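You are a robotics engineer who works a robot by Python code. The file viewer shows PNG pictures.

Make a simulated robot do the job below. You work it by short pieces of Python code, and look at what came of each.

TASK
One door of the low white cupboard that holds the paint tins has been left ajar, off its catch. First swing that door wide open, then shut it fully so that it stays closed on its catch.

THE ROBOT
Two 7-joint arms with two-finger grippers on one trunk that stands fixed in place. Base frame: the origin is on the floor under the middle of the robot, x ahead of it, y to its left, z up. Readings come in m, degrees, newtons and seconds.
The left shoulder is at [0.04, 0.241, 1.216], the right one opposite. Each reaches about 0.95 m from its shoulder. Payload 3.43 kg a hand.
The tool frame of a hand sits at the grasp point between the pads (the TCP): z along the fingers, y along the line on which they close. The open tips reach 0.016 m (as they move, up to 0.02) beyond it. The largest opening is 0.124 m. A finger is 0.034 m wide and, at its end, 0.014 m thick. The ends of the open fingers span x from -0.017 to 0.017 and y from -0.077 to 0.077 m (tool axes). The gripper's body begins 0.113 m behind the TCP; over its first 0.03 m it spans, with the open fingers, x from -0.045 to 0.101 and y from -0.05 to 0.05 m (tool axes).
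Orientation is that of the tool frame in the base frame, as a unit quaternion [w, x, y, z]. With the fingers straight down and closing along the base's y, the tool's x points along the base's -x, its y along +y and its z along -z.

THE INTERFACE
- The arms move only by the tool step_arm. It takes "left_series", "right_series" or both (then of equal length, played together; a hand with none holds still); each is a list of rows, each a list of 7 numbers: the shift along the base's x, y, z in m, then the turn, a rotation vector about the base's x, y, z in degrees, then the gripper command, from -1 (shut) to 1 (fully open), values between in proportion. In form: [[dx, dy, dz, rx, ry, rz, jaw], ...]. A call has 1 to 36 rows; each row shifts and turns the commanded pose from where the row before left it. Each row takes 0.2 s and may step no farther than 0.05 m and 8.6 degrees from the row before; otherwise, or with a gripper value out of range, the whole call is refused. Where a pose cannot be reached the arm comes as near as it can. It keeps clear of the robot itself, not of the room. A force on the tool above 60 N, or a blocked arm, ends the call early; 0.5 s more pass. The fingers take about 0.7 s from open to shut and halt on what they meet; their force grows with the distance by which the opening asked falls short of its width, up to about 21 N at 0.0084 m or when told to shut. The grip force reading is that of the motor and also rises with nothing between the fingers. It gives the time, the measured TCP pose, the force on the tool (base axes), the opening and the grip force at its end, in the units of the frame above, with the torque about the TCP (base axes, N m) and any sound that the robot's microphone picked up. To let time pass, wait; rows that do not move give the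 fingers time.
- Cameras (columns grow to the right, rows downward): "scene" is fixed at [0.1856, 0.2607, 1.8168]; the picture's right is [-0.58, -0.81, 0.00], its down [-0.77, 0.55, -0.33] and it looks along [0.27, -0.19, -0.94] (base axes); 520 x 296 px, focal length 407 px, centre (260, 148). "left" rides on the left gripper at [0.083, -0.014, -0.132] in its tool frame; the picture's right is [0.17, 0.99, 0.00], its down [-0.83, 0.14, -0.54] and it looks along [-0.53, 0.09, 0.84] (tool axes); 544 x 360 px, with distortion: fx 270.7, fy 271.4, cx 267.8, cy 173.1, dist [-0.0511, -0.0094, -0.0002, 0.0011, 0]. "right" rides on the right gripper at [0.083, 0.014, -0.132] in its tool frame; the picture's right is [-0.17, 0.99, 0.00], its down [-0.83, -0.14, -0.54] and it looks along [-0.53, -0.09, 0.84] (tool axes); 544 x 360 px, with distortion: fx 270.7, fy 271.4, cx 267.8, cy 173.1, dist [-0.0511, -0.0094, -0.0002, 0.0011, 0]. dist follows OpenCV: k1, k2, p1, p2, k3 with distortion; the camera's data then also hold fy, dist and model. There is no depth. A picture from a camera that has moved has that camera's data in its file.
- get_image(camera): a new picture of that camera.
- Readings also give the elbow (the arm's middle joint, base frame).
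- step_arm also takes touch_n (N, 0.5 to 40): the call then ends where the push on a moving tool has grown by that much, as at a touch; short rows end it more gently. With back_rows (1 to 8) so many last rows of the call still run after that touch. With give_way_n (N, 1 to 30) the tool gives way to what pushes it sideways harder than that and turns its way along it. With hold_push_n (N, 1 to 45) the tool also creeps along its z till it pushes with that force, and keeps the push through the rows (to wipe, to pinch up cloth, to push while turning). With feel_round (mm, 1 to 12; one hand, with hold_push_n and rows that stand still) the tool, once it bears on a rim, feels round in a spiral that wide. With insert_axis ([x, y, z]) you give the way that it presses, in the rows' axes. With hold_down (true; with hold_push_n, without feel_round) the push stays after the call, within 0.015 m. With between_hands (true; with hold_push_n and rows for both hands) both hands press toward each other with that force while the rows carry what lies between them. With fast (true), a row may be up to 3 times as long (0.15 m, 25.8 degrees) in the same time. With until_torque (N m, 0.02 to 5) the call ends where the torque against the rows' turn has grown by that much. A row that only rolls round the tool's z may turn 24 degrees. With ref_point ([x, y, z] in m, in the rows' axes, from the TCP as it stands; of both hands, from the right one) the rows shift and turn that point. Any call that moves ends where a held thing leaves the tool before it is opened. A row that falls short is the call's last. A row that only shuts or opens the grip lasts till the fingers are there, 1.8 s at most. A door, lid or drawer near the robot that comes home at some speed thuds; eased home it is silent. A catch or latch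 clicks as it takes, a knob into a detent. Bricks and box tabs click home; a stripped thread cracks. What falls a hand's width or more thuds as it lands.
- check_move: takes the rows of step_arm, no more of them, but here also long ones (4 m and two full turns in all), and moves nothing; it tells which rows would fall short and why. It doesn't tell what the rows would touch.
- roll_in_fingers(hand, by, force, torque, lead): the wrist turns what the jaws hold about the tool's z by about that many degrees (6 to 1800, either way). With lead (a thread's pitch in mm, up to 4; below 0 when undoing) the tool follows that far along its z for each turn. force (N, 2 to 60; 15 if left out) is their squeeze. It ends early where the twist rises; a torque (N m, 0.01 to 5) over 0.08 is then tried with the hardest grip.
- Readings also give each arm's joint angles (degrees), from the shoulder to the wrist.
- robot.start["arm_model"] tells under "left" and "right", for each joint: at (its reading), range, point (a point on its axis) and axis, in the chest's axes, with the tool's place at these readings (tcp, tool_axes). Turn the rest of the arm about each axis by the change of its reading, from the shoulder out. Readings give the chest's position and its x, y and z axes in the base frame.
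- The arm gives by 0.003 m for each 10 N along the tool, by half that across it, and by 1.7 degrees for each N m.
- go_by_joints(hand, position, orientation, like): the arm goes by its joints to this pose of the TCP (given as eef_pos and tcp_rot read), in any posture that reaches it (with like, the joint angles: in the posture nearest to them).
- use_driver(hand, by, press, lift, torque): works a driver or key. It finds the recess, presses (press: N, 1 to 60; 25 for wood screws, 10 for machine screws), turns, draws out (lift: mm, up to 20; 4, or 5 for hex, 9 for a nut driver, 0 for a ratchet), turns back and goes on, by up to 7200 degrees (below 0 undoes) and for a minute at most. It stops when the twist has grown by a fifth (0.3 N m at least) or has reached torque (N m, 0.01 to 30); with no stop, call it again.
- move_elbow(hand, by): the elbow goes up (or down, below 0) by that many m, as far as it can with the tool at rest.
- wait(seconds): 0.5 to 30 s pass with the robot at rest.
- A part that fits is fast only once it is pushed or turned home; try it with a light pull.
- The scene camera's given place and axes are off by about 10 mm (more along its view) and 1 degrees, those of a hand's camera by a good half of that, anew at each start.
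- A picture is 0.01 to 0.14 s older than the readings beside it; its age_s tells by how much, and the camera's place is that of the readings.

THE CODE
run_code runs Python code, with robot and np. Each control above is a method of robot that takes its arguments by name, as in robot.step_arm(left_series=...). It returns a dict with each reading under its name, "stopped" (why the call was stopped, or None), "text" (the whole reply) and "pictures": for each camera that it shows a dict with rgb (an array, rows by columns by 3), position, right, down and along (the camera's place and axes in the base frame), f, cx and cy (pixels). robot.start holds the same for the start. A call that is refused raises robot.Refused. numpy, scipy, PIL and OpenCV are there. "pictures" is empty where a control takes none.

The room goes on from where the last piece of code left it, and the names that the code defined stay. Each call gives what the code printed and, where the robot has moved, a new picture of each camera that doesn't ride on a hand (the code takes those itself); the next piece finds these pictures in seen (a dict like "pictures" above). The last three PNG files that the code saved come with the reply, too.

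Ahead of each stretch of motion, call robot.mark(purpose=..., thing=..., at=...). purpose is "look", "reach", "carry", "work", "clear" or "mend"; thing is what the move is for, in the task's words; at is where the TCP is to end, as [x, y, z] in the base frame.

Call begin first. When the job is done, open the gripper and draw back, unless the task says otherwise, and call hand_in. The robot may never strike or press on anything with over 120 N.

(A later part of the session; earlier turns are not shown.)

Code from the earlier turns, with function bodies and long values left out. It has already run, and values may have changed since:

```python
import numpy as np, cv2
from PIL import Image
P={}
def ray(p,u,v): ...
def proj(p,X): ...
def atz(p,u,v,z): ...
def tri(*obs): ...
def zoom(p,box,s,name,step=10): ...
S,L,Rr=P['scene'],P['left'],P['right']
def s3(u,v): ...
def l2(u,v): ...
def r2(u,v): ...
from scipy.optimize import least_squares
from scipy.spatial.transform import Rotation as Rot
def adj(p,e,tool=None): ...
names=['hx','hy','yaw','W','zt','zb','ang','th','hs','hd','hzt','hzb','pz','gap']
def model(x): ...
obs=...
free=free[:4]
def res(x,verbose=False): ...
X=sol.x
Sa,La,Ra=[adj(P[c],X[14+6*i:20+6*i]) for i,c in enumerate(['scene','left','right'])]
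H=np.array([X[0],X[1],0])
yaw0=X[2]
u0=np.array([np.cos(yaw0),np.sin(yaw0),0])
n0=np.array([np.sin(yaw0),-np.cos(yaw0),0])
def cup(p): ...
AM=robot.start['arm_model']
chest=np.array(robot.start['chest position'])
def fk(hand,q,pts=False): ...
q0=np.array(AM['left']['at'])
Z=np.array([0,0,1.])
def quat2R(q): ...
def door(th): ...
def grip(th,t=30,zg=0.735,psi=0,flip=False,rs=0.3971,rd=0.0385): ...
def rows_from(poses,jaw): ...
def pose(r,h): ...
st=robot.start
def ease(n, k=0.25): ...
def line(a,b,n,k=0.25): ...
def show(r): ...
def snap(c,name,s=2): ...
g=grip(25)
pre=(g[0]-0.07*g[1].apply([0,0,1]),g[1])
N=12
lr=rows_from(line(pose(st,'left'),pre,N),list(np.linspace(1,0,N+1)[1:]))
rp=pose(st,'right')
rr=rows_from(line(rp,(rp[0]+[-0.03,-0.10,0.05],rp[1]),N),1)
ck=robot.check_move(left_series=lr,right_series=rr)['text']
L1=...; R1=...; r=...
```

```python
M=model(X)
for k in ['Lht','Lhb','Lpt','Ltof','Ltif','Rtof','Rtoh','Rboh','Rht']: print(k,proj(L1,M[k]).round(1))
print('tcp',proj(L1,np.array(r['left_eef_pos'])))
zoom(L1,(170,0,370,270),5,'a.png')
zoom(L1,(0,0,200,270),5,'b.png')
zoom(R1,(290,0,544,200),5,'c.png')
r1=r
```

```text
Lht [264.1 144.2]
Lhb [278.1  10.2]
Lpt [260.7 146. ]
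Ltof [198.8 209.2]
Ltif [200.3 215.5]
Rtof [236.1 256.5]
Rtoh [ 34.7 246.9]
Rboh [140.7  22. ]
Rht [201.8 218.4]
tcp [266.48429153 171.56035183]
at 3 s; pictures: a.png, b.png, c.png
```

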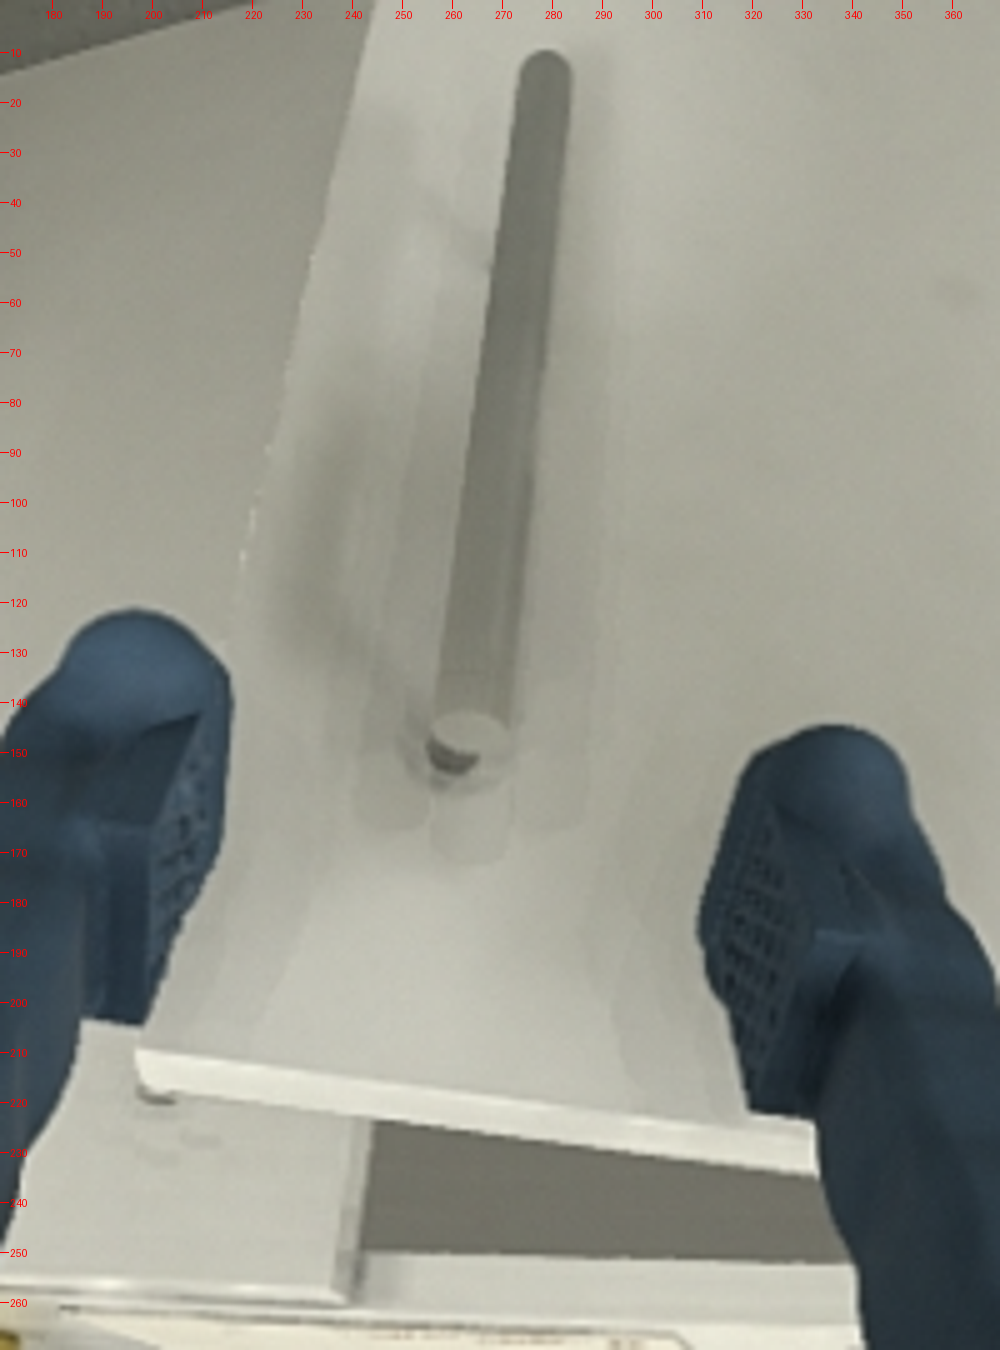

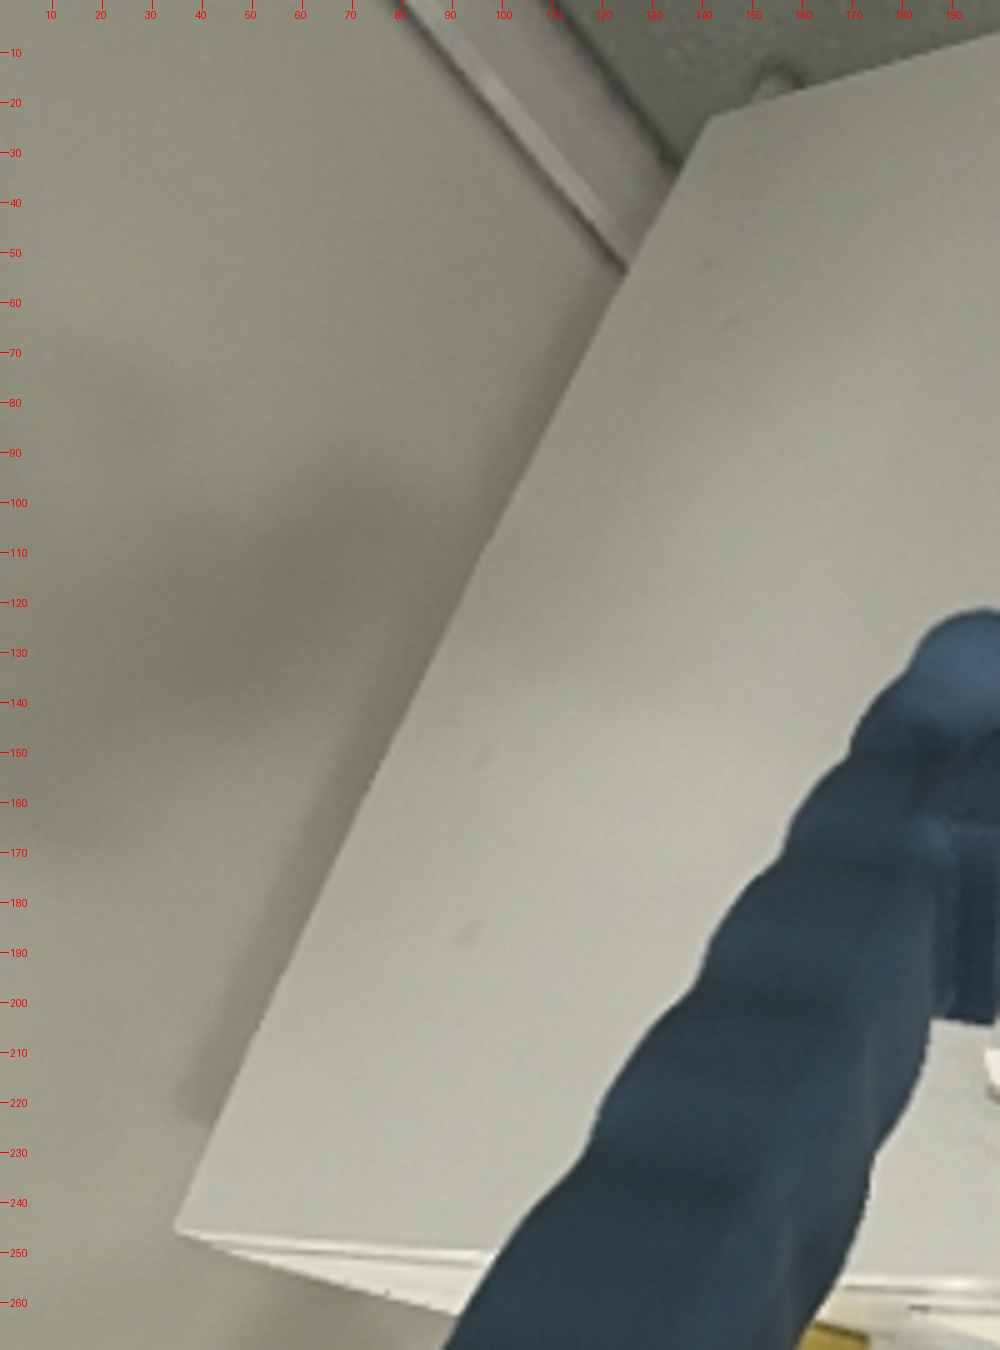

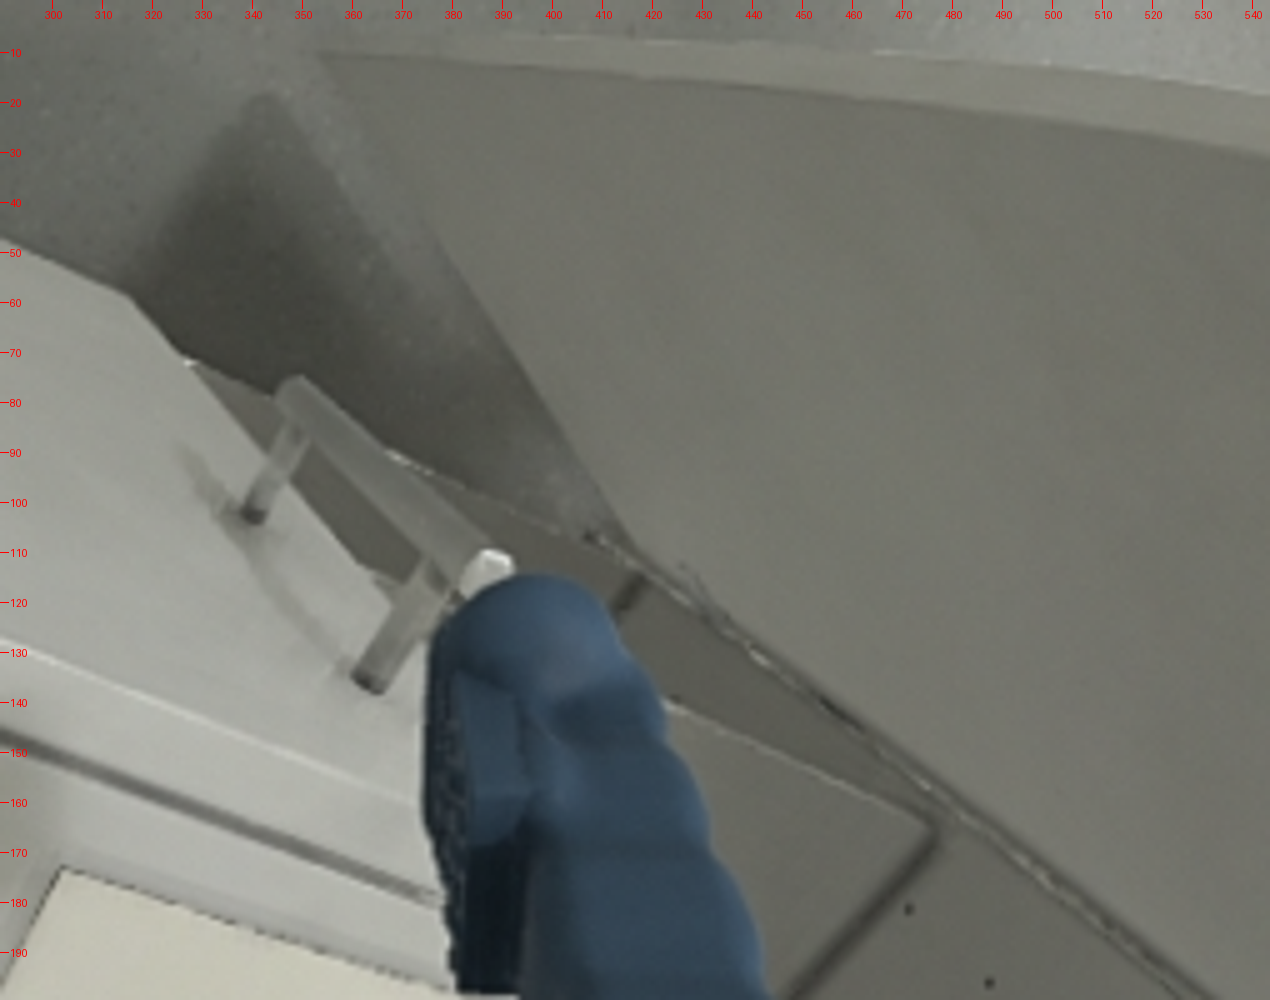

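```python
def adjc(p,e):
    q=dict(p); B=np.c_[p['right'],p['down'],p['along']]; Rm=Rot.from_rotvec(B@e[3:6]).as_matrix()
    q['position']=p['position']+B@e[:3]
    for k in ['right','down','along']: q[k]=Rm@p[k]
    return q
views=[(S,0,obs['scene'],'scene'),(L,1,obs['left'],'left'),(Rr,2,obs['right'],'right'),
 (L1,1,dict(Lht=(263.7,146.3),Lhb=(278.3,13.5),Lpt=(259.8,149.8),Ltof=(196.3,209),Ltif=(197,216.5),Rtof=(236,256.5),Rtif=(239,260),Rtoh=(34,245.3),Rboh=(141.3,22.5)),'l1'),
 (R1,2,dict(Lbif=(353,10.5),Rbof=(315.5,59),Rhb=(348,78),Rht=(387,114.5),Rpb=(340,102),Rpt=(363.3,135.5)),'r1')]
def res2(x,verbose=False):
    M=model(x); r=[]
    for p,i,ob,c in views:
        q=adjc(p,x[14+6*i:20+6*i])
        for k,uv in ob.items():
            d=proj(q,M[k])-uv; r+=list(d/0.7)
            if verbose and i: print(c,k,d.round(1))
        for j,f in enumerate(free):
            if c in f: r+=list((proj(q,x[32+3*j:35+3*j])-f[c])/0.7)
    for i in range(3):
        e=x[14+6*i:20+6*i]; sp,sr=(0.008,np.radians(.7)) if i==0 else (0.004,np.radians(.45))
        r+=list(e[:3]/sp)+list(e[3:]/sr)
    r.append((x[13]-0.003)/0.002)
    return np.array(r)
x1=X.copy();x1[14:32]=0
sol=least_squares(res2,x1,loss='soft_l1'); X2=sol.x; res2(X2,True)
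sd=np.sqrt(np.diag(np.linalg.inv(sol.jac.T@sol.jac)))
for n,v,s in zip(names,X2,sd): print(n,round(np.degrees(v),2) if n in('yaw','ang') else round(v,4),round(s,4))
print(X2[14:32].reshape(3,6).round(4))
M2=model(X2); print(M2['Lht'],M['Lht'])
La1=adjc(L1,X2[20:26]); pl,Rl=pose(r1,'left')
print('tcp',proj(La1,pl),[proj(La1,pl+Rl.apply([0,s*0.031,0])) for s in (-1,1)])
print('bar top in tool',Rl.inv().apply(M2['Lht']-pl))
print('bar dia',15/270.7*np.linalg.norm(M2['Lht']-La1['position']))
```

```text
left Lbof [-0.  -0.5]
left Lboh [-0.4  1.9]
left Lhb [-0.4  0.1]
left Lpb [0.6 0. ]
right Ltif [-0.1  0. ]
right Lbif [-0.7 -0.2]
right Rtof [ 1.2 -1.1]
right Rtif [ 0.4 -0. ]
right Rbof [-0.1 -0.4]
right Rht [-0.7 -0.5]
right Rhb [0.3 0.4]
right Rpt [-1.1  0.2]
right Rpb [-0.4 -0.5]
l1 Lht [-0.6 -0. ]
l1 Lhb [ 0.2 -0.2]
l1 Lpt [-0.  -0.5]
l1 Ltof [0.  0.8]
l1 Ltif [ 1.  -0.2]
l1 Rtof [-1.2  0.5]
l1 Rtif [ 0.2 -0.6]
l1 Rtoh [0.  0.2]
l1 Rboh [ 0.1 -0.1]
r1 Lbif [ 0.1 -0.5]
r1 Rbof [0.6 0. ]
r1 Rhb [0.6 0. ]
r1 Rht [0.8 0.4]
r1 Rpb [-0.4  1.2]
r1 Rpt [-0.3  0.8]
hx 0.8884 0.0031
hy 0.1188 0.0038
yaw -122.27 0.005
W 0.442 0.0025
zt 0.7982 0.0028
zb 0.0862 0.0064
ang -25.06 0.0023
th 0.0168 0.0008
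hs 0.0443 0.0005
hd 0.038 0.0007
hzt 0.7543 0.0029
hzb 0.5844 0.0037
pz 0.0211 0.001
gap 0.0036 0.001
[[ 0.0059 -0.0012  0.0001  0.0145  0.0019  0.0181]
 [ 0.0009 -0.0005 -0.0014  0.0007 -0.0072 -0.0052]
 [-0.0033 -0.0002 -0.0017  0.0057 -0.0052  0.0003]]
[ 0.53305288 -0.06380816  0.75431255] [ 0.53417902 -0.0630858   0.7530334 ]
tcp [266.83527751 172.57360617] [array([213.37408849, 164.6629804 ]), array([318.68806621, 180.24023018])]
bar top in tool [-0.00940662 -0.00195319  0.05083861]
bar dia 0.011393203190032054
at 3 s; pictures: none, as the robot has not moved
```

```python
H=np.array([X2[0],X2[1],0]); yaw0=X2[2]; RS=X2[3]-X2[8]; RD=X2[9]; TH0=-np.degrees(X2[6])
u0,n0=door(0)
g=grip(TH0,zg=0.735,rs=RS,rd=RD); print(g[0])
rows=rows_from(line(pose(r1,'left'),g,5,0.35),[-0.1,-0.2,-0.3,-0.4,-0.5])+[[0,0,0,0,0,0,-1]]
robot.mark(purpose='reach',thing='handle of the ajar cupboard door',at=[float(v) for v in g[0]])
r=robot.step_arm(left_series=rows); print(r['text']); r2_=r
L2=snap('left','l2.png')
```

```text
[ 0.53305288 -0.06380816  0.735     ]
clock: 5.0
left_eef_pos: [0.5336, -0.0619, 0.7351]
left_tcp_rot: [0.228, 0.464, 0.847, -0.125]
left_contact_force: [4.5, 2.2, -0.3]
left_moment: [-0.01, -0.01, 0.0]
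left_opening: 0.012
left_grip_force: 21.0
left_joint angles: [37.3, 15.3, -60.6, 89.0, 61.4, -77.6, 21.7]
left_elbow: [0.2705, 0.3105, 0.9362]
right_eef_pos: [0.558, -0.3967, 0.901]
right_tcp_rot: [-0.001, 0.0, 1.0, 0.0]
right_contact_force: [0.2, -0.7, -0.9]
right_moment: [0.02, -0.02, -0.01]
right_opening: 0.1238
right_grip_force: 0.0
right_joint angles: [65.2, 56.4, -65.0, 88.6, 114.3, -114.5, 66.7]
right_elbow: [0.2506, -0.5343, 1.1334]
left joints allow a turn about the tool's z of: [260.0, -150.0]
chest position: [-0.0003, -0.0002, 1.2152]
chest axes: [[1.0, 0.0001, -0.0003], [-0.0001, 1.0, -0.0001], [0.0003, 0.0001, 1.0]]
at 5 s; pictures: scene, l2.png
```

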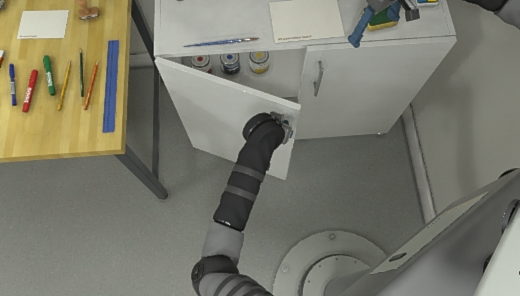

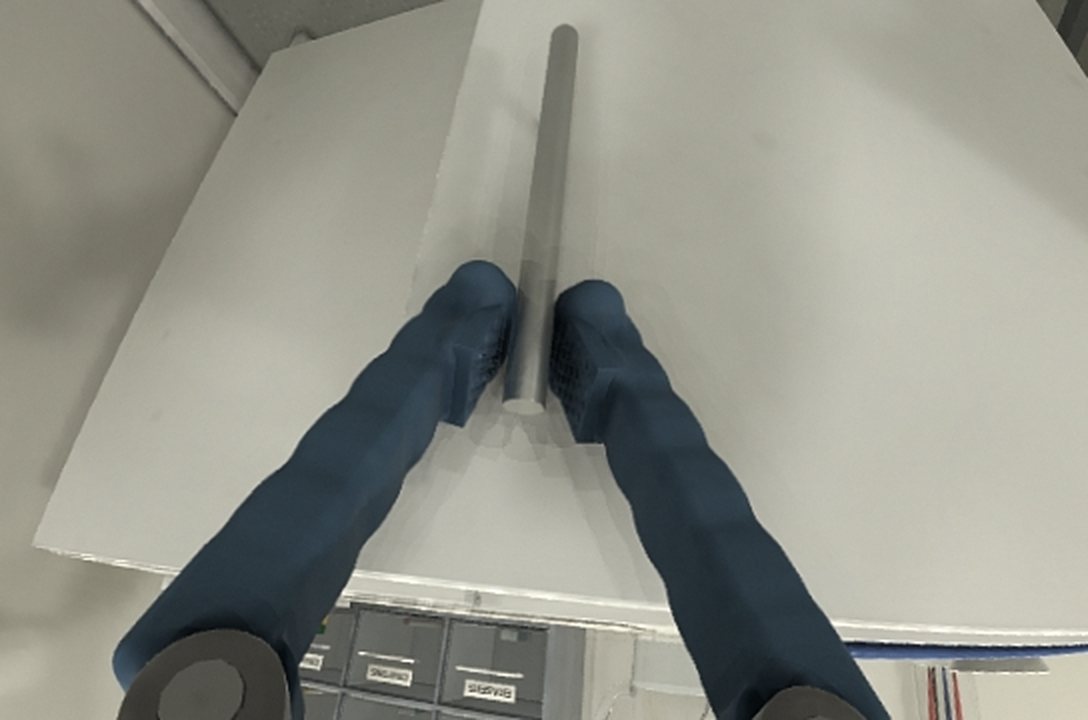

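```python
La2=adjc(L2,X2[20:26]); pl,Rl=pose(r2_,'left')
print(proj(La2,M2['Lht']),proj(La2,M2['Lhb']))
print(tri((La1,263.7,146.3),(La2,262,203.3)),tri((La1,278.3,13.5),(La2,282,16.5)))
def arc(p,Rm,dth,n,k=0.25,Hh=None):
    Hh=H if Hh is None else Hh
    out=[]
    for s in ease(n,k):
        Q=Rot.from_euler('z',-dth*s,degrees=True); out.append((Hh+Q.apply(p-Hh),Q*Rm))
    return out
for th in [90,92,94,96]:
    print(th,robot.check_move(left_series=rows_from(arc(pl,Rl,th-TH0,22),-1))['text'])
    e=arc(pl,Rl,th-TH0,22)[-1]; w=e[0]-0.245*e[1].apply([0,0,1]); print(e[0],np.linalg.norm(w-[0.04,0.241,1.216]))
zoom(L2,(200,100,340,240),7,'a.png')
```

```text
[263.93593001 204.40050156] [283.52117733  18.34190335]
(array([ 0.5339, -0.0655,  0.7531]), [0.0008, 0.0008]) (array([ 0.5945, -0.1472,  0.4151]), [0.0004, 0.0004])
90 every row is in reach
[0.57440985 0.36363406 0.7351    ] 0.6957241432767794
92 left hand would fall short: row 21 (row 21: the arm is stretched; short by 0.003 m and 0.0 degrees; no clear posture reaches the last pose from here; it does with the tool turned by [4.0, -14.0, 5.0] degrees about the base axes)
[0.58314572 0.37444239 0.7351    ] 0.7091358608888634
94 left hand would fall short: row 20, 21 (row 20: the arm is stretched; short by 0.009 m and 1.0 degrees; no clear posture reaches the last pose from here; it does with the tool turned by [24.0, -18.0, 0.0] degrees about the base axes)
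[0.59225348 0.38493925 0.7351    ] 0.7227094775551494
96 left hand would fall short: row 19, 20, 21 (row 19: the arm is stretched; short by 0.01 m and 1.0 degrees; no clear posture reaches the last pose from here; it does with the tool turned by [23.0, -19.0, 0.0] degrees about the base axes)
[0.60172202 0.39511187 0.7351    ] 0.7364199643160263
at 5 s; pictures: scene, a.png
```

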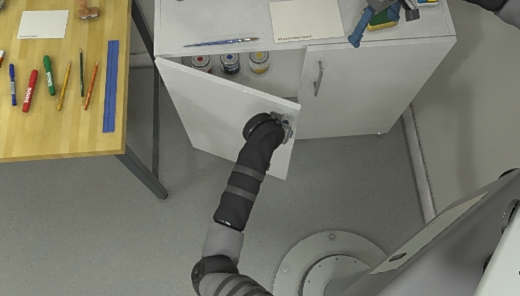

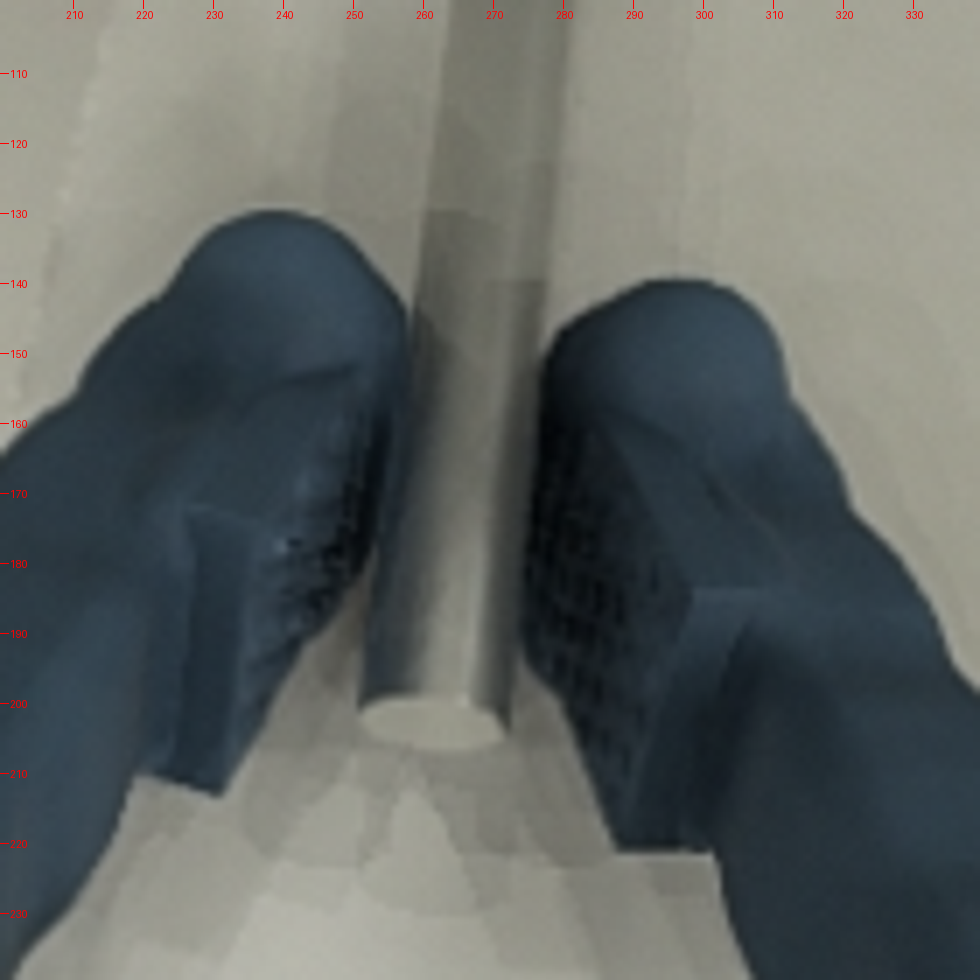

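```python
path=arc(pl,Rl,89-TH0,22,0.2)
robot.mark(purpose='work',thing='swing the cupboard door wide open',at=[float(v) for v in path[-1][0]])
r=robot.step_arm(left_series=rows_from(path,-1),give_way_n=6); print(r['text']); r3=r
print('aim',path[-1][0],(pose(r,'left')[1]*path[-1][1].inv()).as_rotvec(degrees=True))
L3=snap('left','l3.png'); S3=snap('scene','s3.png',3)
```

```text
clock: 9.9
left_eef_pos: [0.562, 0.3604, 0.7355]
left_tcp_rot: [0.129, 0.831, 0.491, -0.226]
left_contact_force: [-4.6, 2.7, -0.3]
left_moment: [0.01, 0.04, -0.06]
left_opening: 0.012
left_grip_force: 21.1
left_joint angles: [53.9, 34.4, -53.1, 38.3, 123.2, -113.1, -86.5]
left_elbow: [0.3068, 0.4277, 1.0464]
right_eef_pos: [0.5577, -0.3967, 0.9012]
right_tcp_rot: [-0.001, 0.0, 1.0, 0.0]
right_contact_force: [-0.2, 0.1, 0.2]
right_moment: [0.01, 0.03, -0.01]
right_opening: 0.1238
right_grip_force: 0.0
right_joint angles: [65.2, 56.4, -65.0, 88.6, 114.3, -114.5, 66.7]
right_elbow: [0.2506, -0.5343, 1.1334]
left joints allow a turn about the tool's z of: [90.0, -270.0]
chest position: [-0.0007, -0.0001, 1.2152]
chest axes: [[1.0, -0.0001, 0.0001], [0.0001, 1.0, -0.0001], [-0.0001, 0.0001, 1.0]]
aim [0.57018472 0.35811719 0.7351    ] [0.18066337 0.38364111 2.4071728 ]
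at 10 s; pictures: scene, l3.png, s3.png
```

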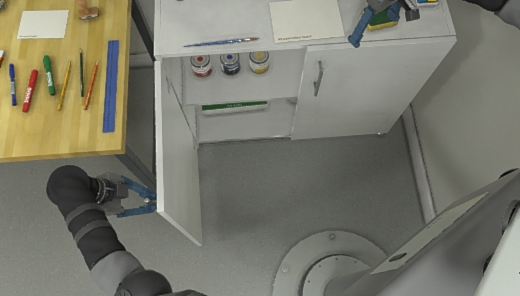

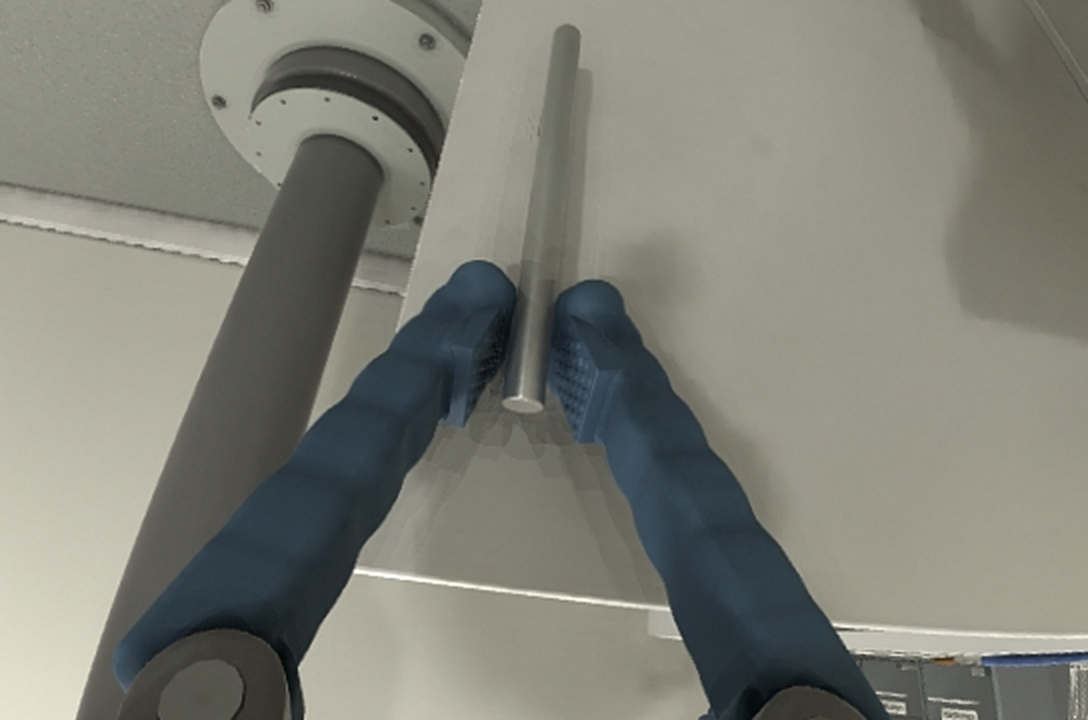

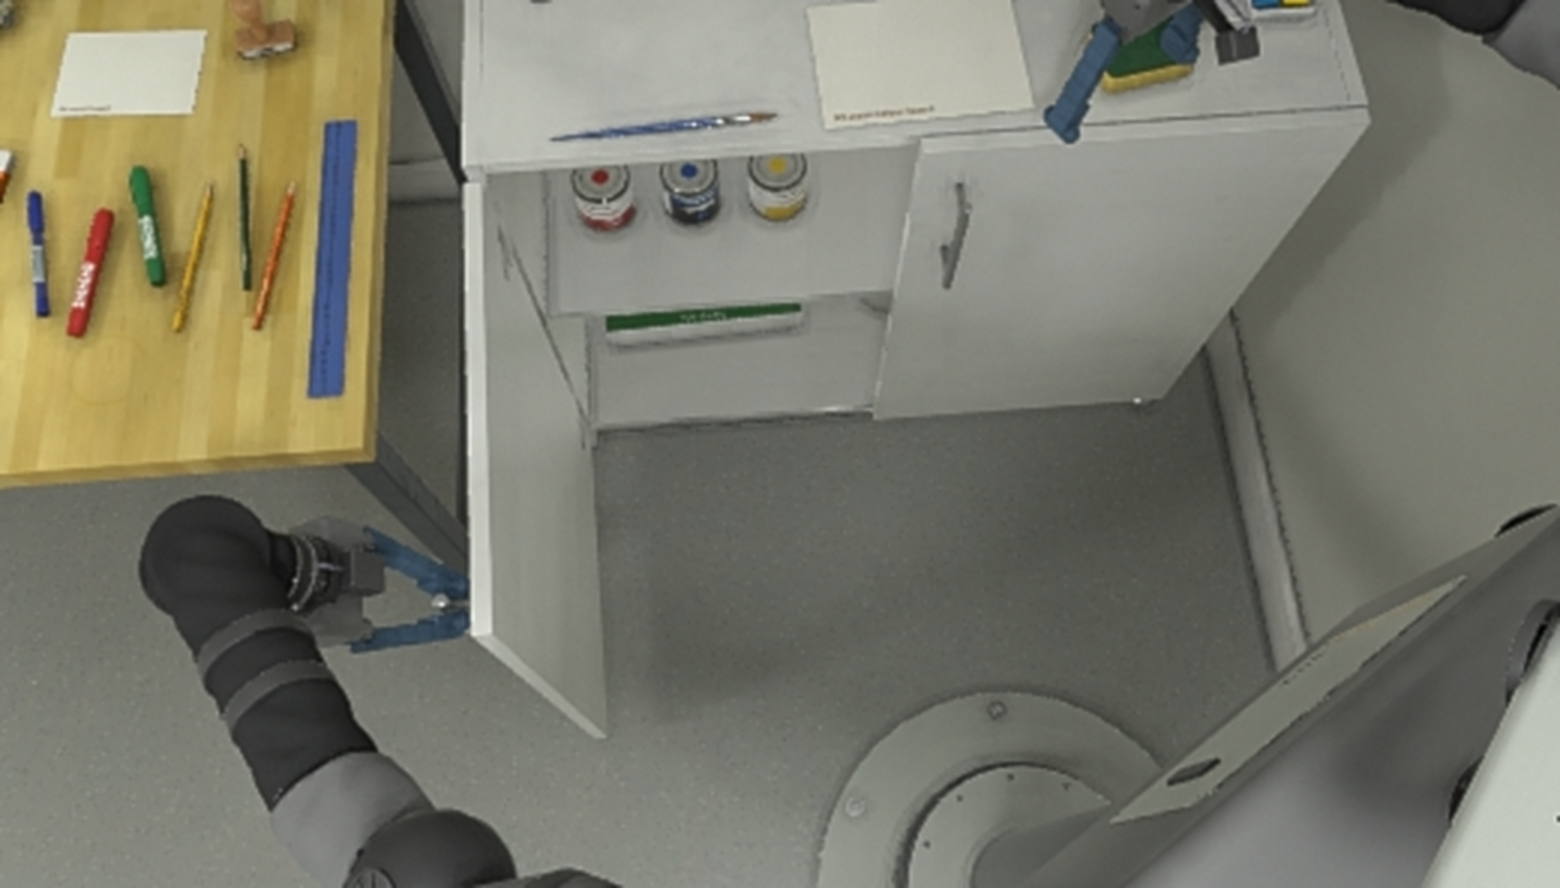

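```python
zoom(S3,(135,45,215,225),6,'a.png')
Sa=adjc(S,X2[14:20])
a=atz(Sa,154.3,61.2,X2[4]); b=atz(Sa,156.6,210.5,X2[4]); a2=atz(Sa,160.3,61,X2[4]); b2=atz(Sa,163.3,210.3,X2[4])
print(cup(a),cup(b),cup(a2),cup(b2))
for d in (b-a,b2-a2): print('angle',np.degrees(np.arctan2(d@n0,d@u0)),np.linalg.norm(d))
p1,Ra1=pose(r2_,'left'); p3,Ra3=pose(r3,'left')
print('hand turn',(Ra3*Ra1.inv()).as_rotvec(degrees=True))
for th in [87,87.5,88,88.5,89]:
    Q=Rot.from_euler('z',-(th-TH0),degrees=True).as_matrix()[:2,:2]
    Hh=np.r_[np.linalg.solve(np.eye(2)-Q,p3[:2]-Q@p1[:2]),0]
    pc=Hh+Rot.from_euler('z',TH0,degrees=True).apply(p1-Hh)
    print(th,Hh.round(4),cup(Hh),pc.round(4),cup(pc))
```

```text
[-0.     0.002  0.798] [0.012 0.441 0.798] [0.017 0.002 0.798] [0.029 0.442 0.798]
angle 88.44379297454736 0.43977377328240436
angle 88.50477907078044 0.43985490917261977
hand turn [-5.23344479e-02  4.42015544e-01 -6.15303925e+01]
87 [0.8996 0.1256 0.    ] [-0.012 -0.006  0.   ] [ 0.6475 -0.1993  0.7351] [0.398 0.034 0.735]
87.5 [0.8962 0.1258 0.    ] [-0.01  -0.003  0.   ] [ 0.6473 -0.1978  0.7351] [0.396 0.035 0.735]
88 [0.8928 0.126  0.    ] [-0.008  0.     0.   ] [ 0.647  -0.1964  0.7351] [0.395 0.036 0.735]
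88.5 [0.8894 0.1263 0.    ] [-0.007  0.003  0.   ] [ 0.6468 -0.1949  0.7351] [0.394 0.037 0.735]
89 [0.8861 0.1265 0.    ] [-0.005  0.006  0.   ] [ 0.6466 -0.1935  0.7351] [0.393 0.038 0.735]
at 10 s; pictures: a.png
```

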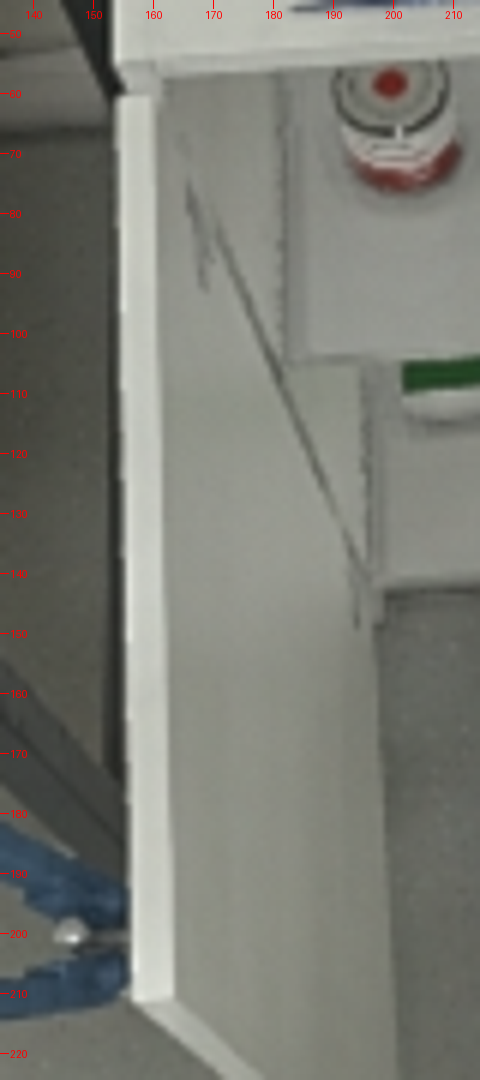

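```python
Hh=np.array([0.8894,0.1263,0])
path=arc(p3,Ra3,-(88.5-2.5),28,0.18,Hh)
rows=rows_from(path,-1)
ck=robot.check_move(left_series=rows+rows_from(arc(*path[-1],-4,3,0.1,Hh),-1))['text']; print(ck)
if ck=='every row is in reach':
    robot.mark(purpose='work',thing='shut the cupboard door',at=[float(v) for v in path[-1][0]])
    r=robot.step_arm(left_series=rows,give_way_n=6); print(r['text']); r4=r
    print('aim',path[-1][0],(pose(r,'left')[1]*path[-1][1].inv()).as_rotvec(degrees=True))
    L4=snap('left','l4.png'); R4=snap('right','r4.png'); S4=snap('scene','s4.png',3)
```

```text
every row is in reach
clock: 15.9
left_eef_pos: [0.6375, -0.1886, 0.7366]
left_tcp_rot: [0.249, 0.275, 0.925, -0.078]
left_contact_force: [5.3, -7.1, -0.2]
left_moment: [-0.12, -0.01, 0.04]
left_opening: 0.012
left_grip_force: 20.8
left_joint angles: [49.0, -14.1, -60.3, 45.9, 43.4, -67.0, 39.6]
left_elbow: [0.3121, 0.1242, 1.0005]
right_eef_pos: [0.558, -0.397, 0.9009]
right_tcp_rot: [-0.001, 0.0, 1.0, 0.0]
right_contact_force: [0.3, -0.4, -0.6]
right_moment: [-0.01, 0.0, 0.02]
right_opening: 0.1238
right_grip_force: 0.0
right_joint angles: [65.2, 56.3, -65.0, 88.6, 114.3, -114.5, 66.7]
right_elbow: [0.2507, -0.5319, 1.1339]
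left joints allow a turn about the tool's z of: [220.0, -40.0]
chest position: [-0.0003, -0.0006, 1.2152]
chest axes: [[1.0, -0.0002, -0.0003], [0.0002, 1.0, 0.0003], [0.0003, -0.0003, 1.0]]
aim [ 0.63303199 -0.18397248  0.7355    ] [-0.03723053 -0.0764233  -0.26481397]
at 16 s; pictures: scene, l4.png, r4.png, s4.png
```

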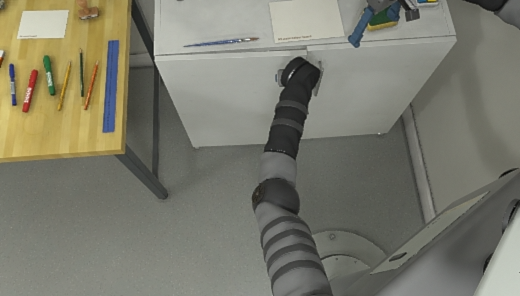

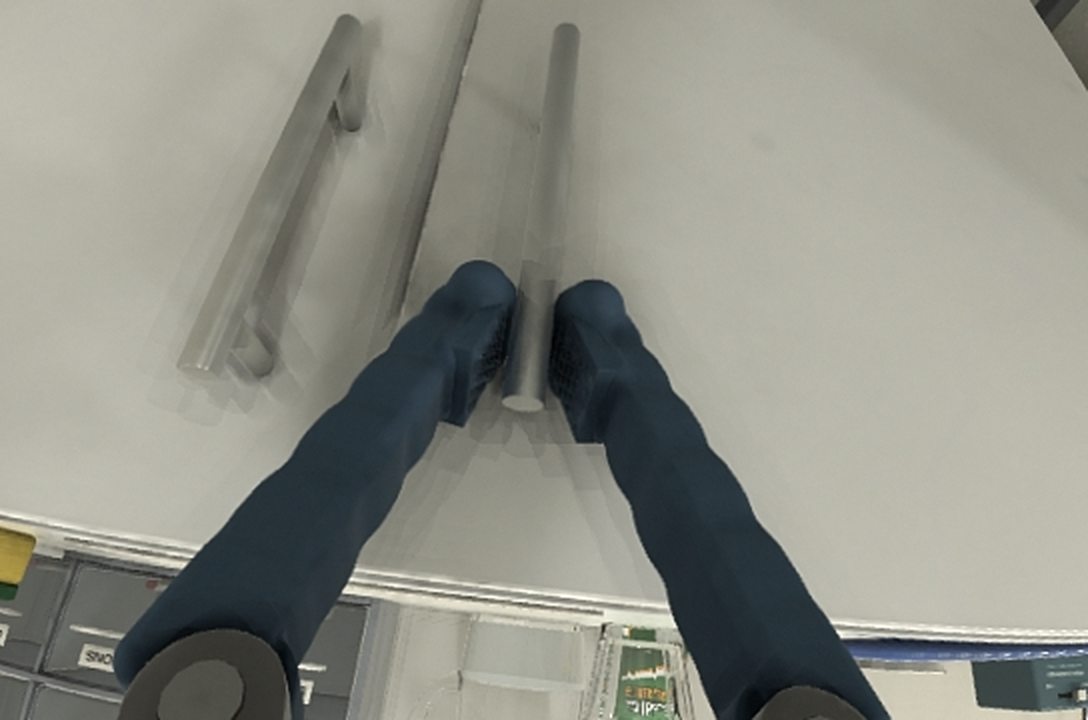

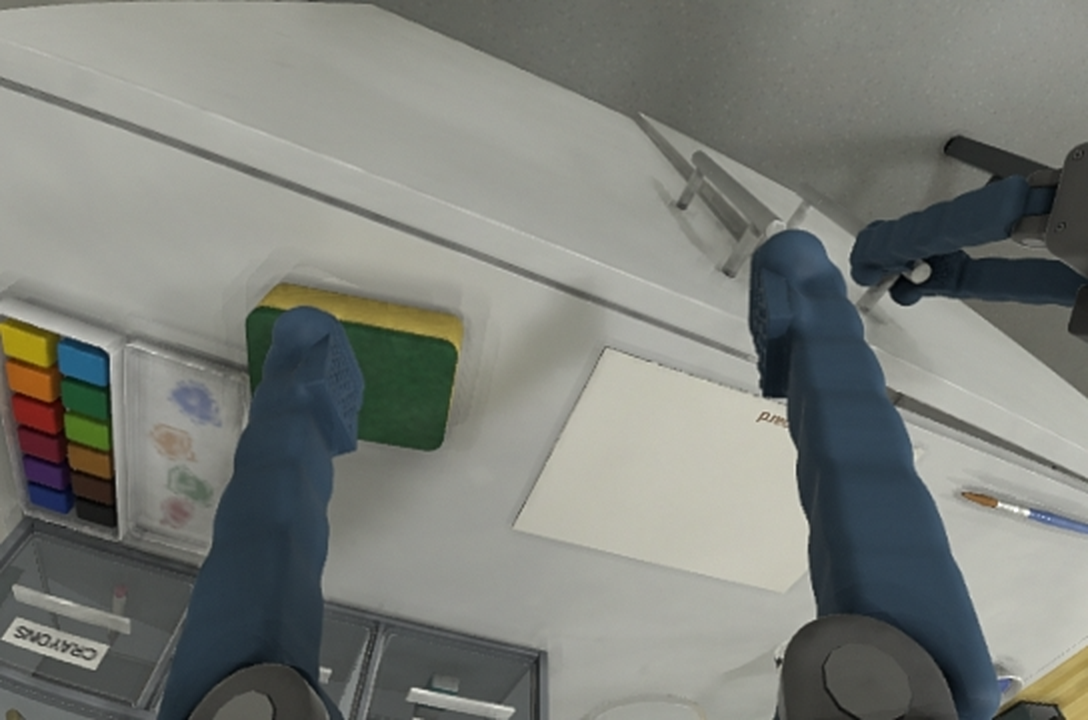

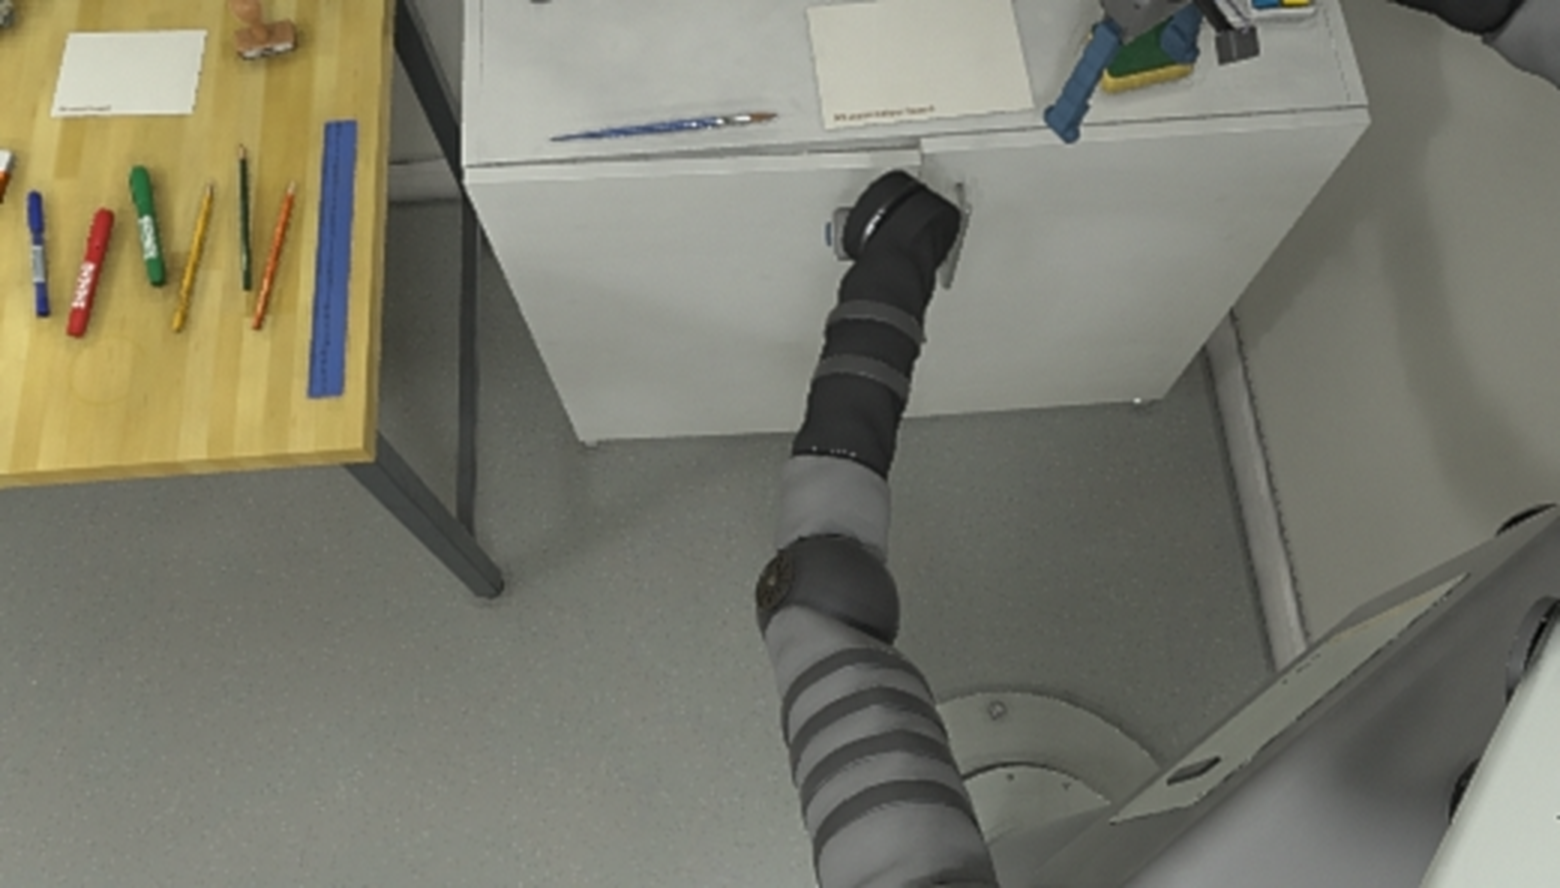

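```python
p4,Ra4=pose(r4,'left')
path=arc(p4,Ra4,-2.4,5,0.1,Hh)
robot.mark(purpose='work',thing='shut the cupboard door onto its catch',at=[0.647,-0.195,0.736])
r=robot.step_arm(left_series=rows_from(path,-1),touch_n=16); print(r['text']); r5=r
print(cup(pose(r,'left')[0]), np.array(r['left_contact_force'])@n0,np.array(r['left_contact_force'])@u0)
L5=snap('left','l5.png'); R5=snap('right','r5.png'); S5=snap('scene','s5.png',3)
```

```text
clock: 17.4
left_eef_pos: [0.6477, -0.195, 0.7363]
left_tcp_rot: [0.247, 0.255, 0.932, -0.07]
left_contact_force: [-8.3, 0.8, 0.9]
left_moment: [0.08, 0.09, -0.03]
left_opening: 0.012
left_grip_force: 20.6
left_joint angles: [51.4, -18.1, -59.8, 37.8, 42.4, -64.1, 39.7]
left_elbow: [0.314, 0.1021, 1.015]
right_eef_pos: [0.5575, -0.3967, 0.9013]
right_tcp_rot: [-0.001, 0.0, 1.0, 0.0]
right_contact_force: [-0.1, 0.6, -0.4]
right_moment: [0.01, -0.02, -0.03]
right_opening: 0.1238
right_grip_force: 0.0
right_joint angles: [65.2, 56.4, -65.0, 88.6, 114.3, -114.5, 66.7]
right_elbow: [0.2482, -0.5324, 1.133]
left joints allow a turn about the tool's z of: [220.0, 0.0]
chest position: [-0.001, -0.0003, 1.2152]
chest axes: [[1.0, 0.0001, 0.0003], [-0.0001, 1.0, 0.0], [-0.0003, 0.0, 1.0]]
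heard: click
[0.394 0.036 0.736] 7.444802862337831 3.755650455104478
at 17 s; pictures: scene, l5.png, r5.png, s5.png
```

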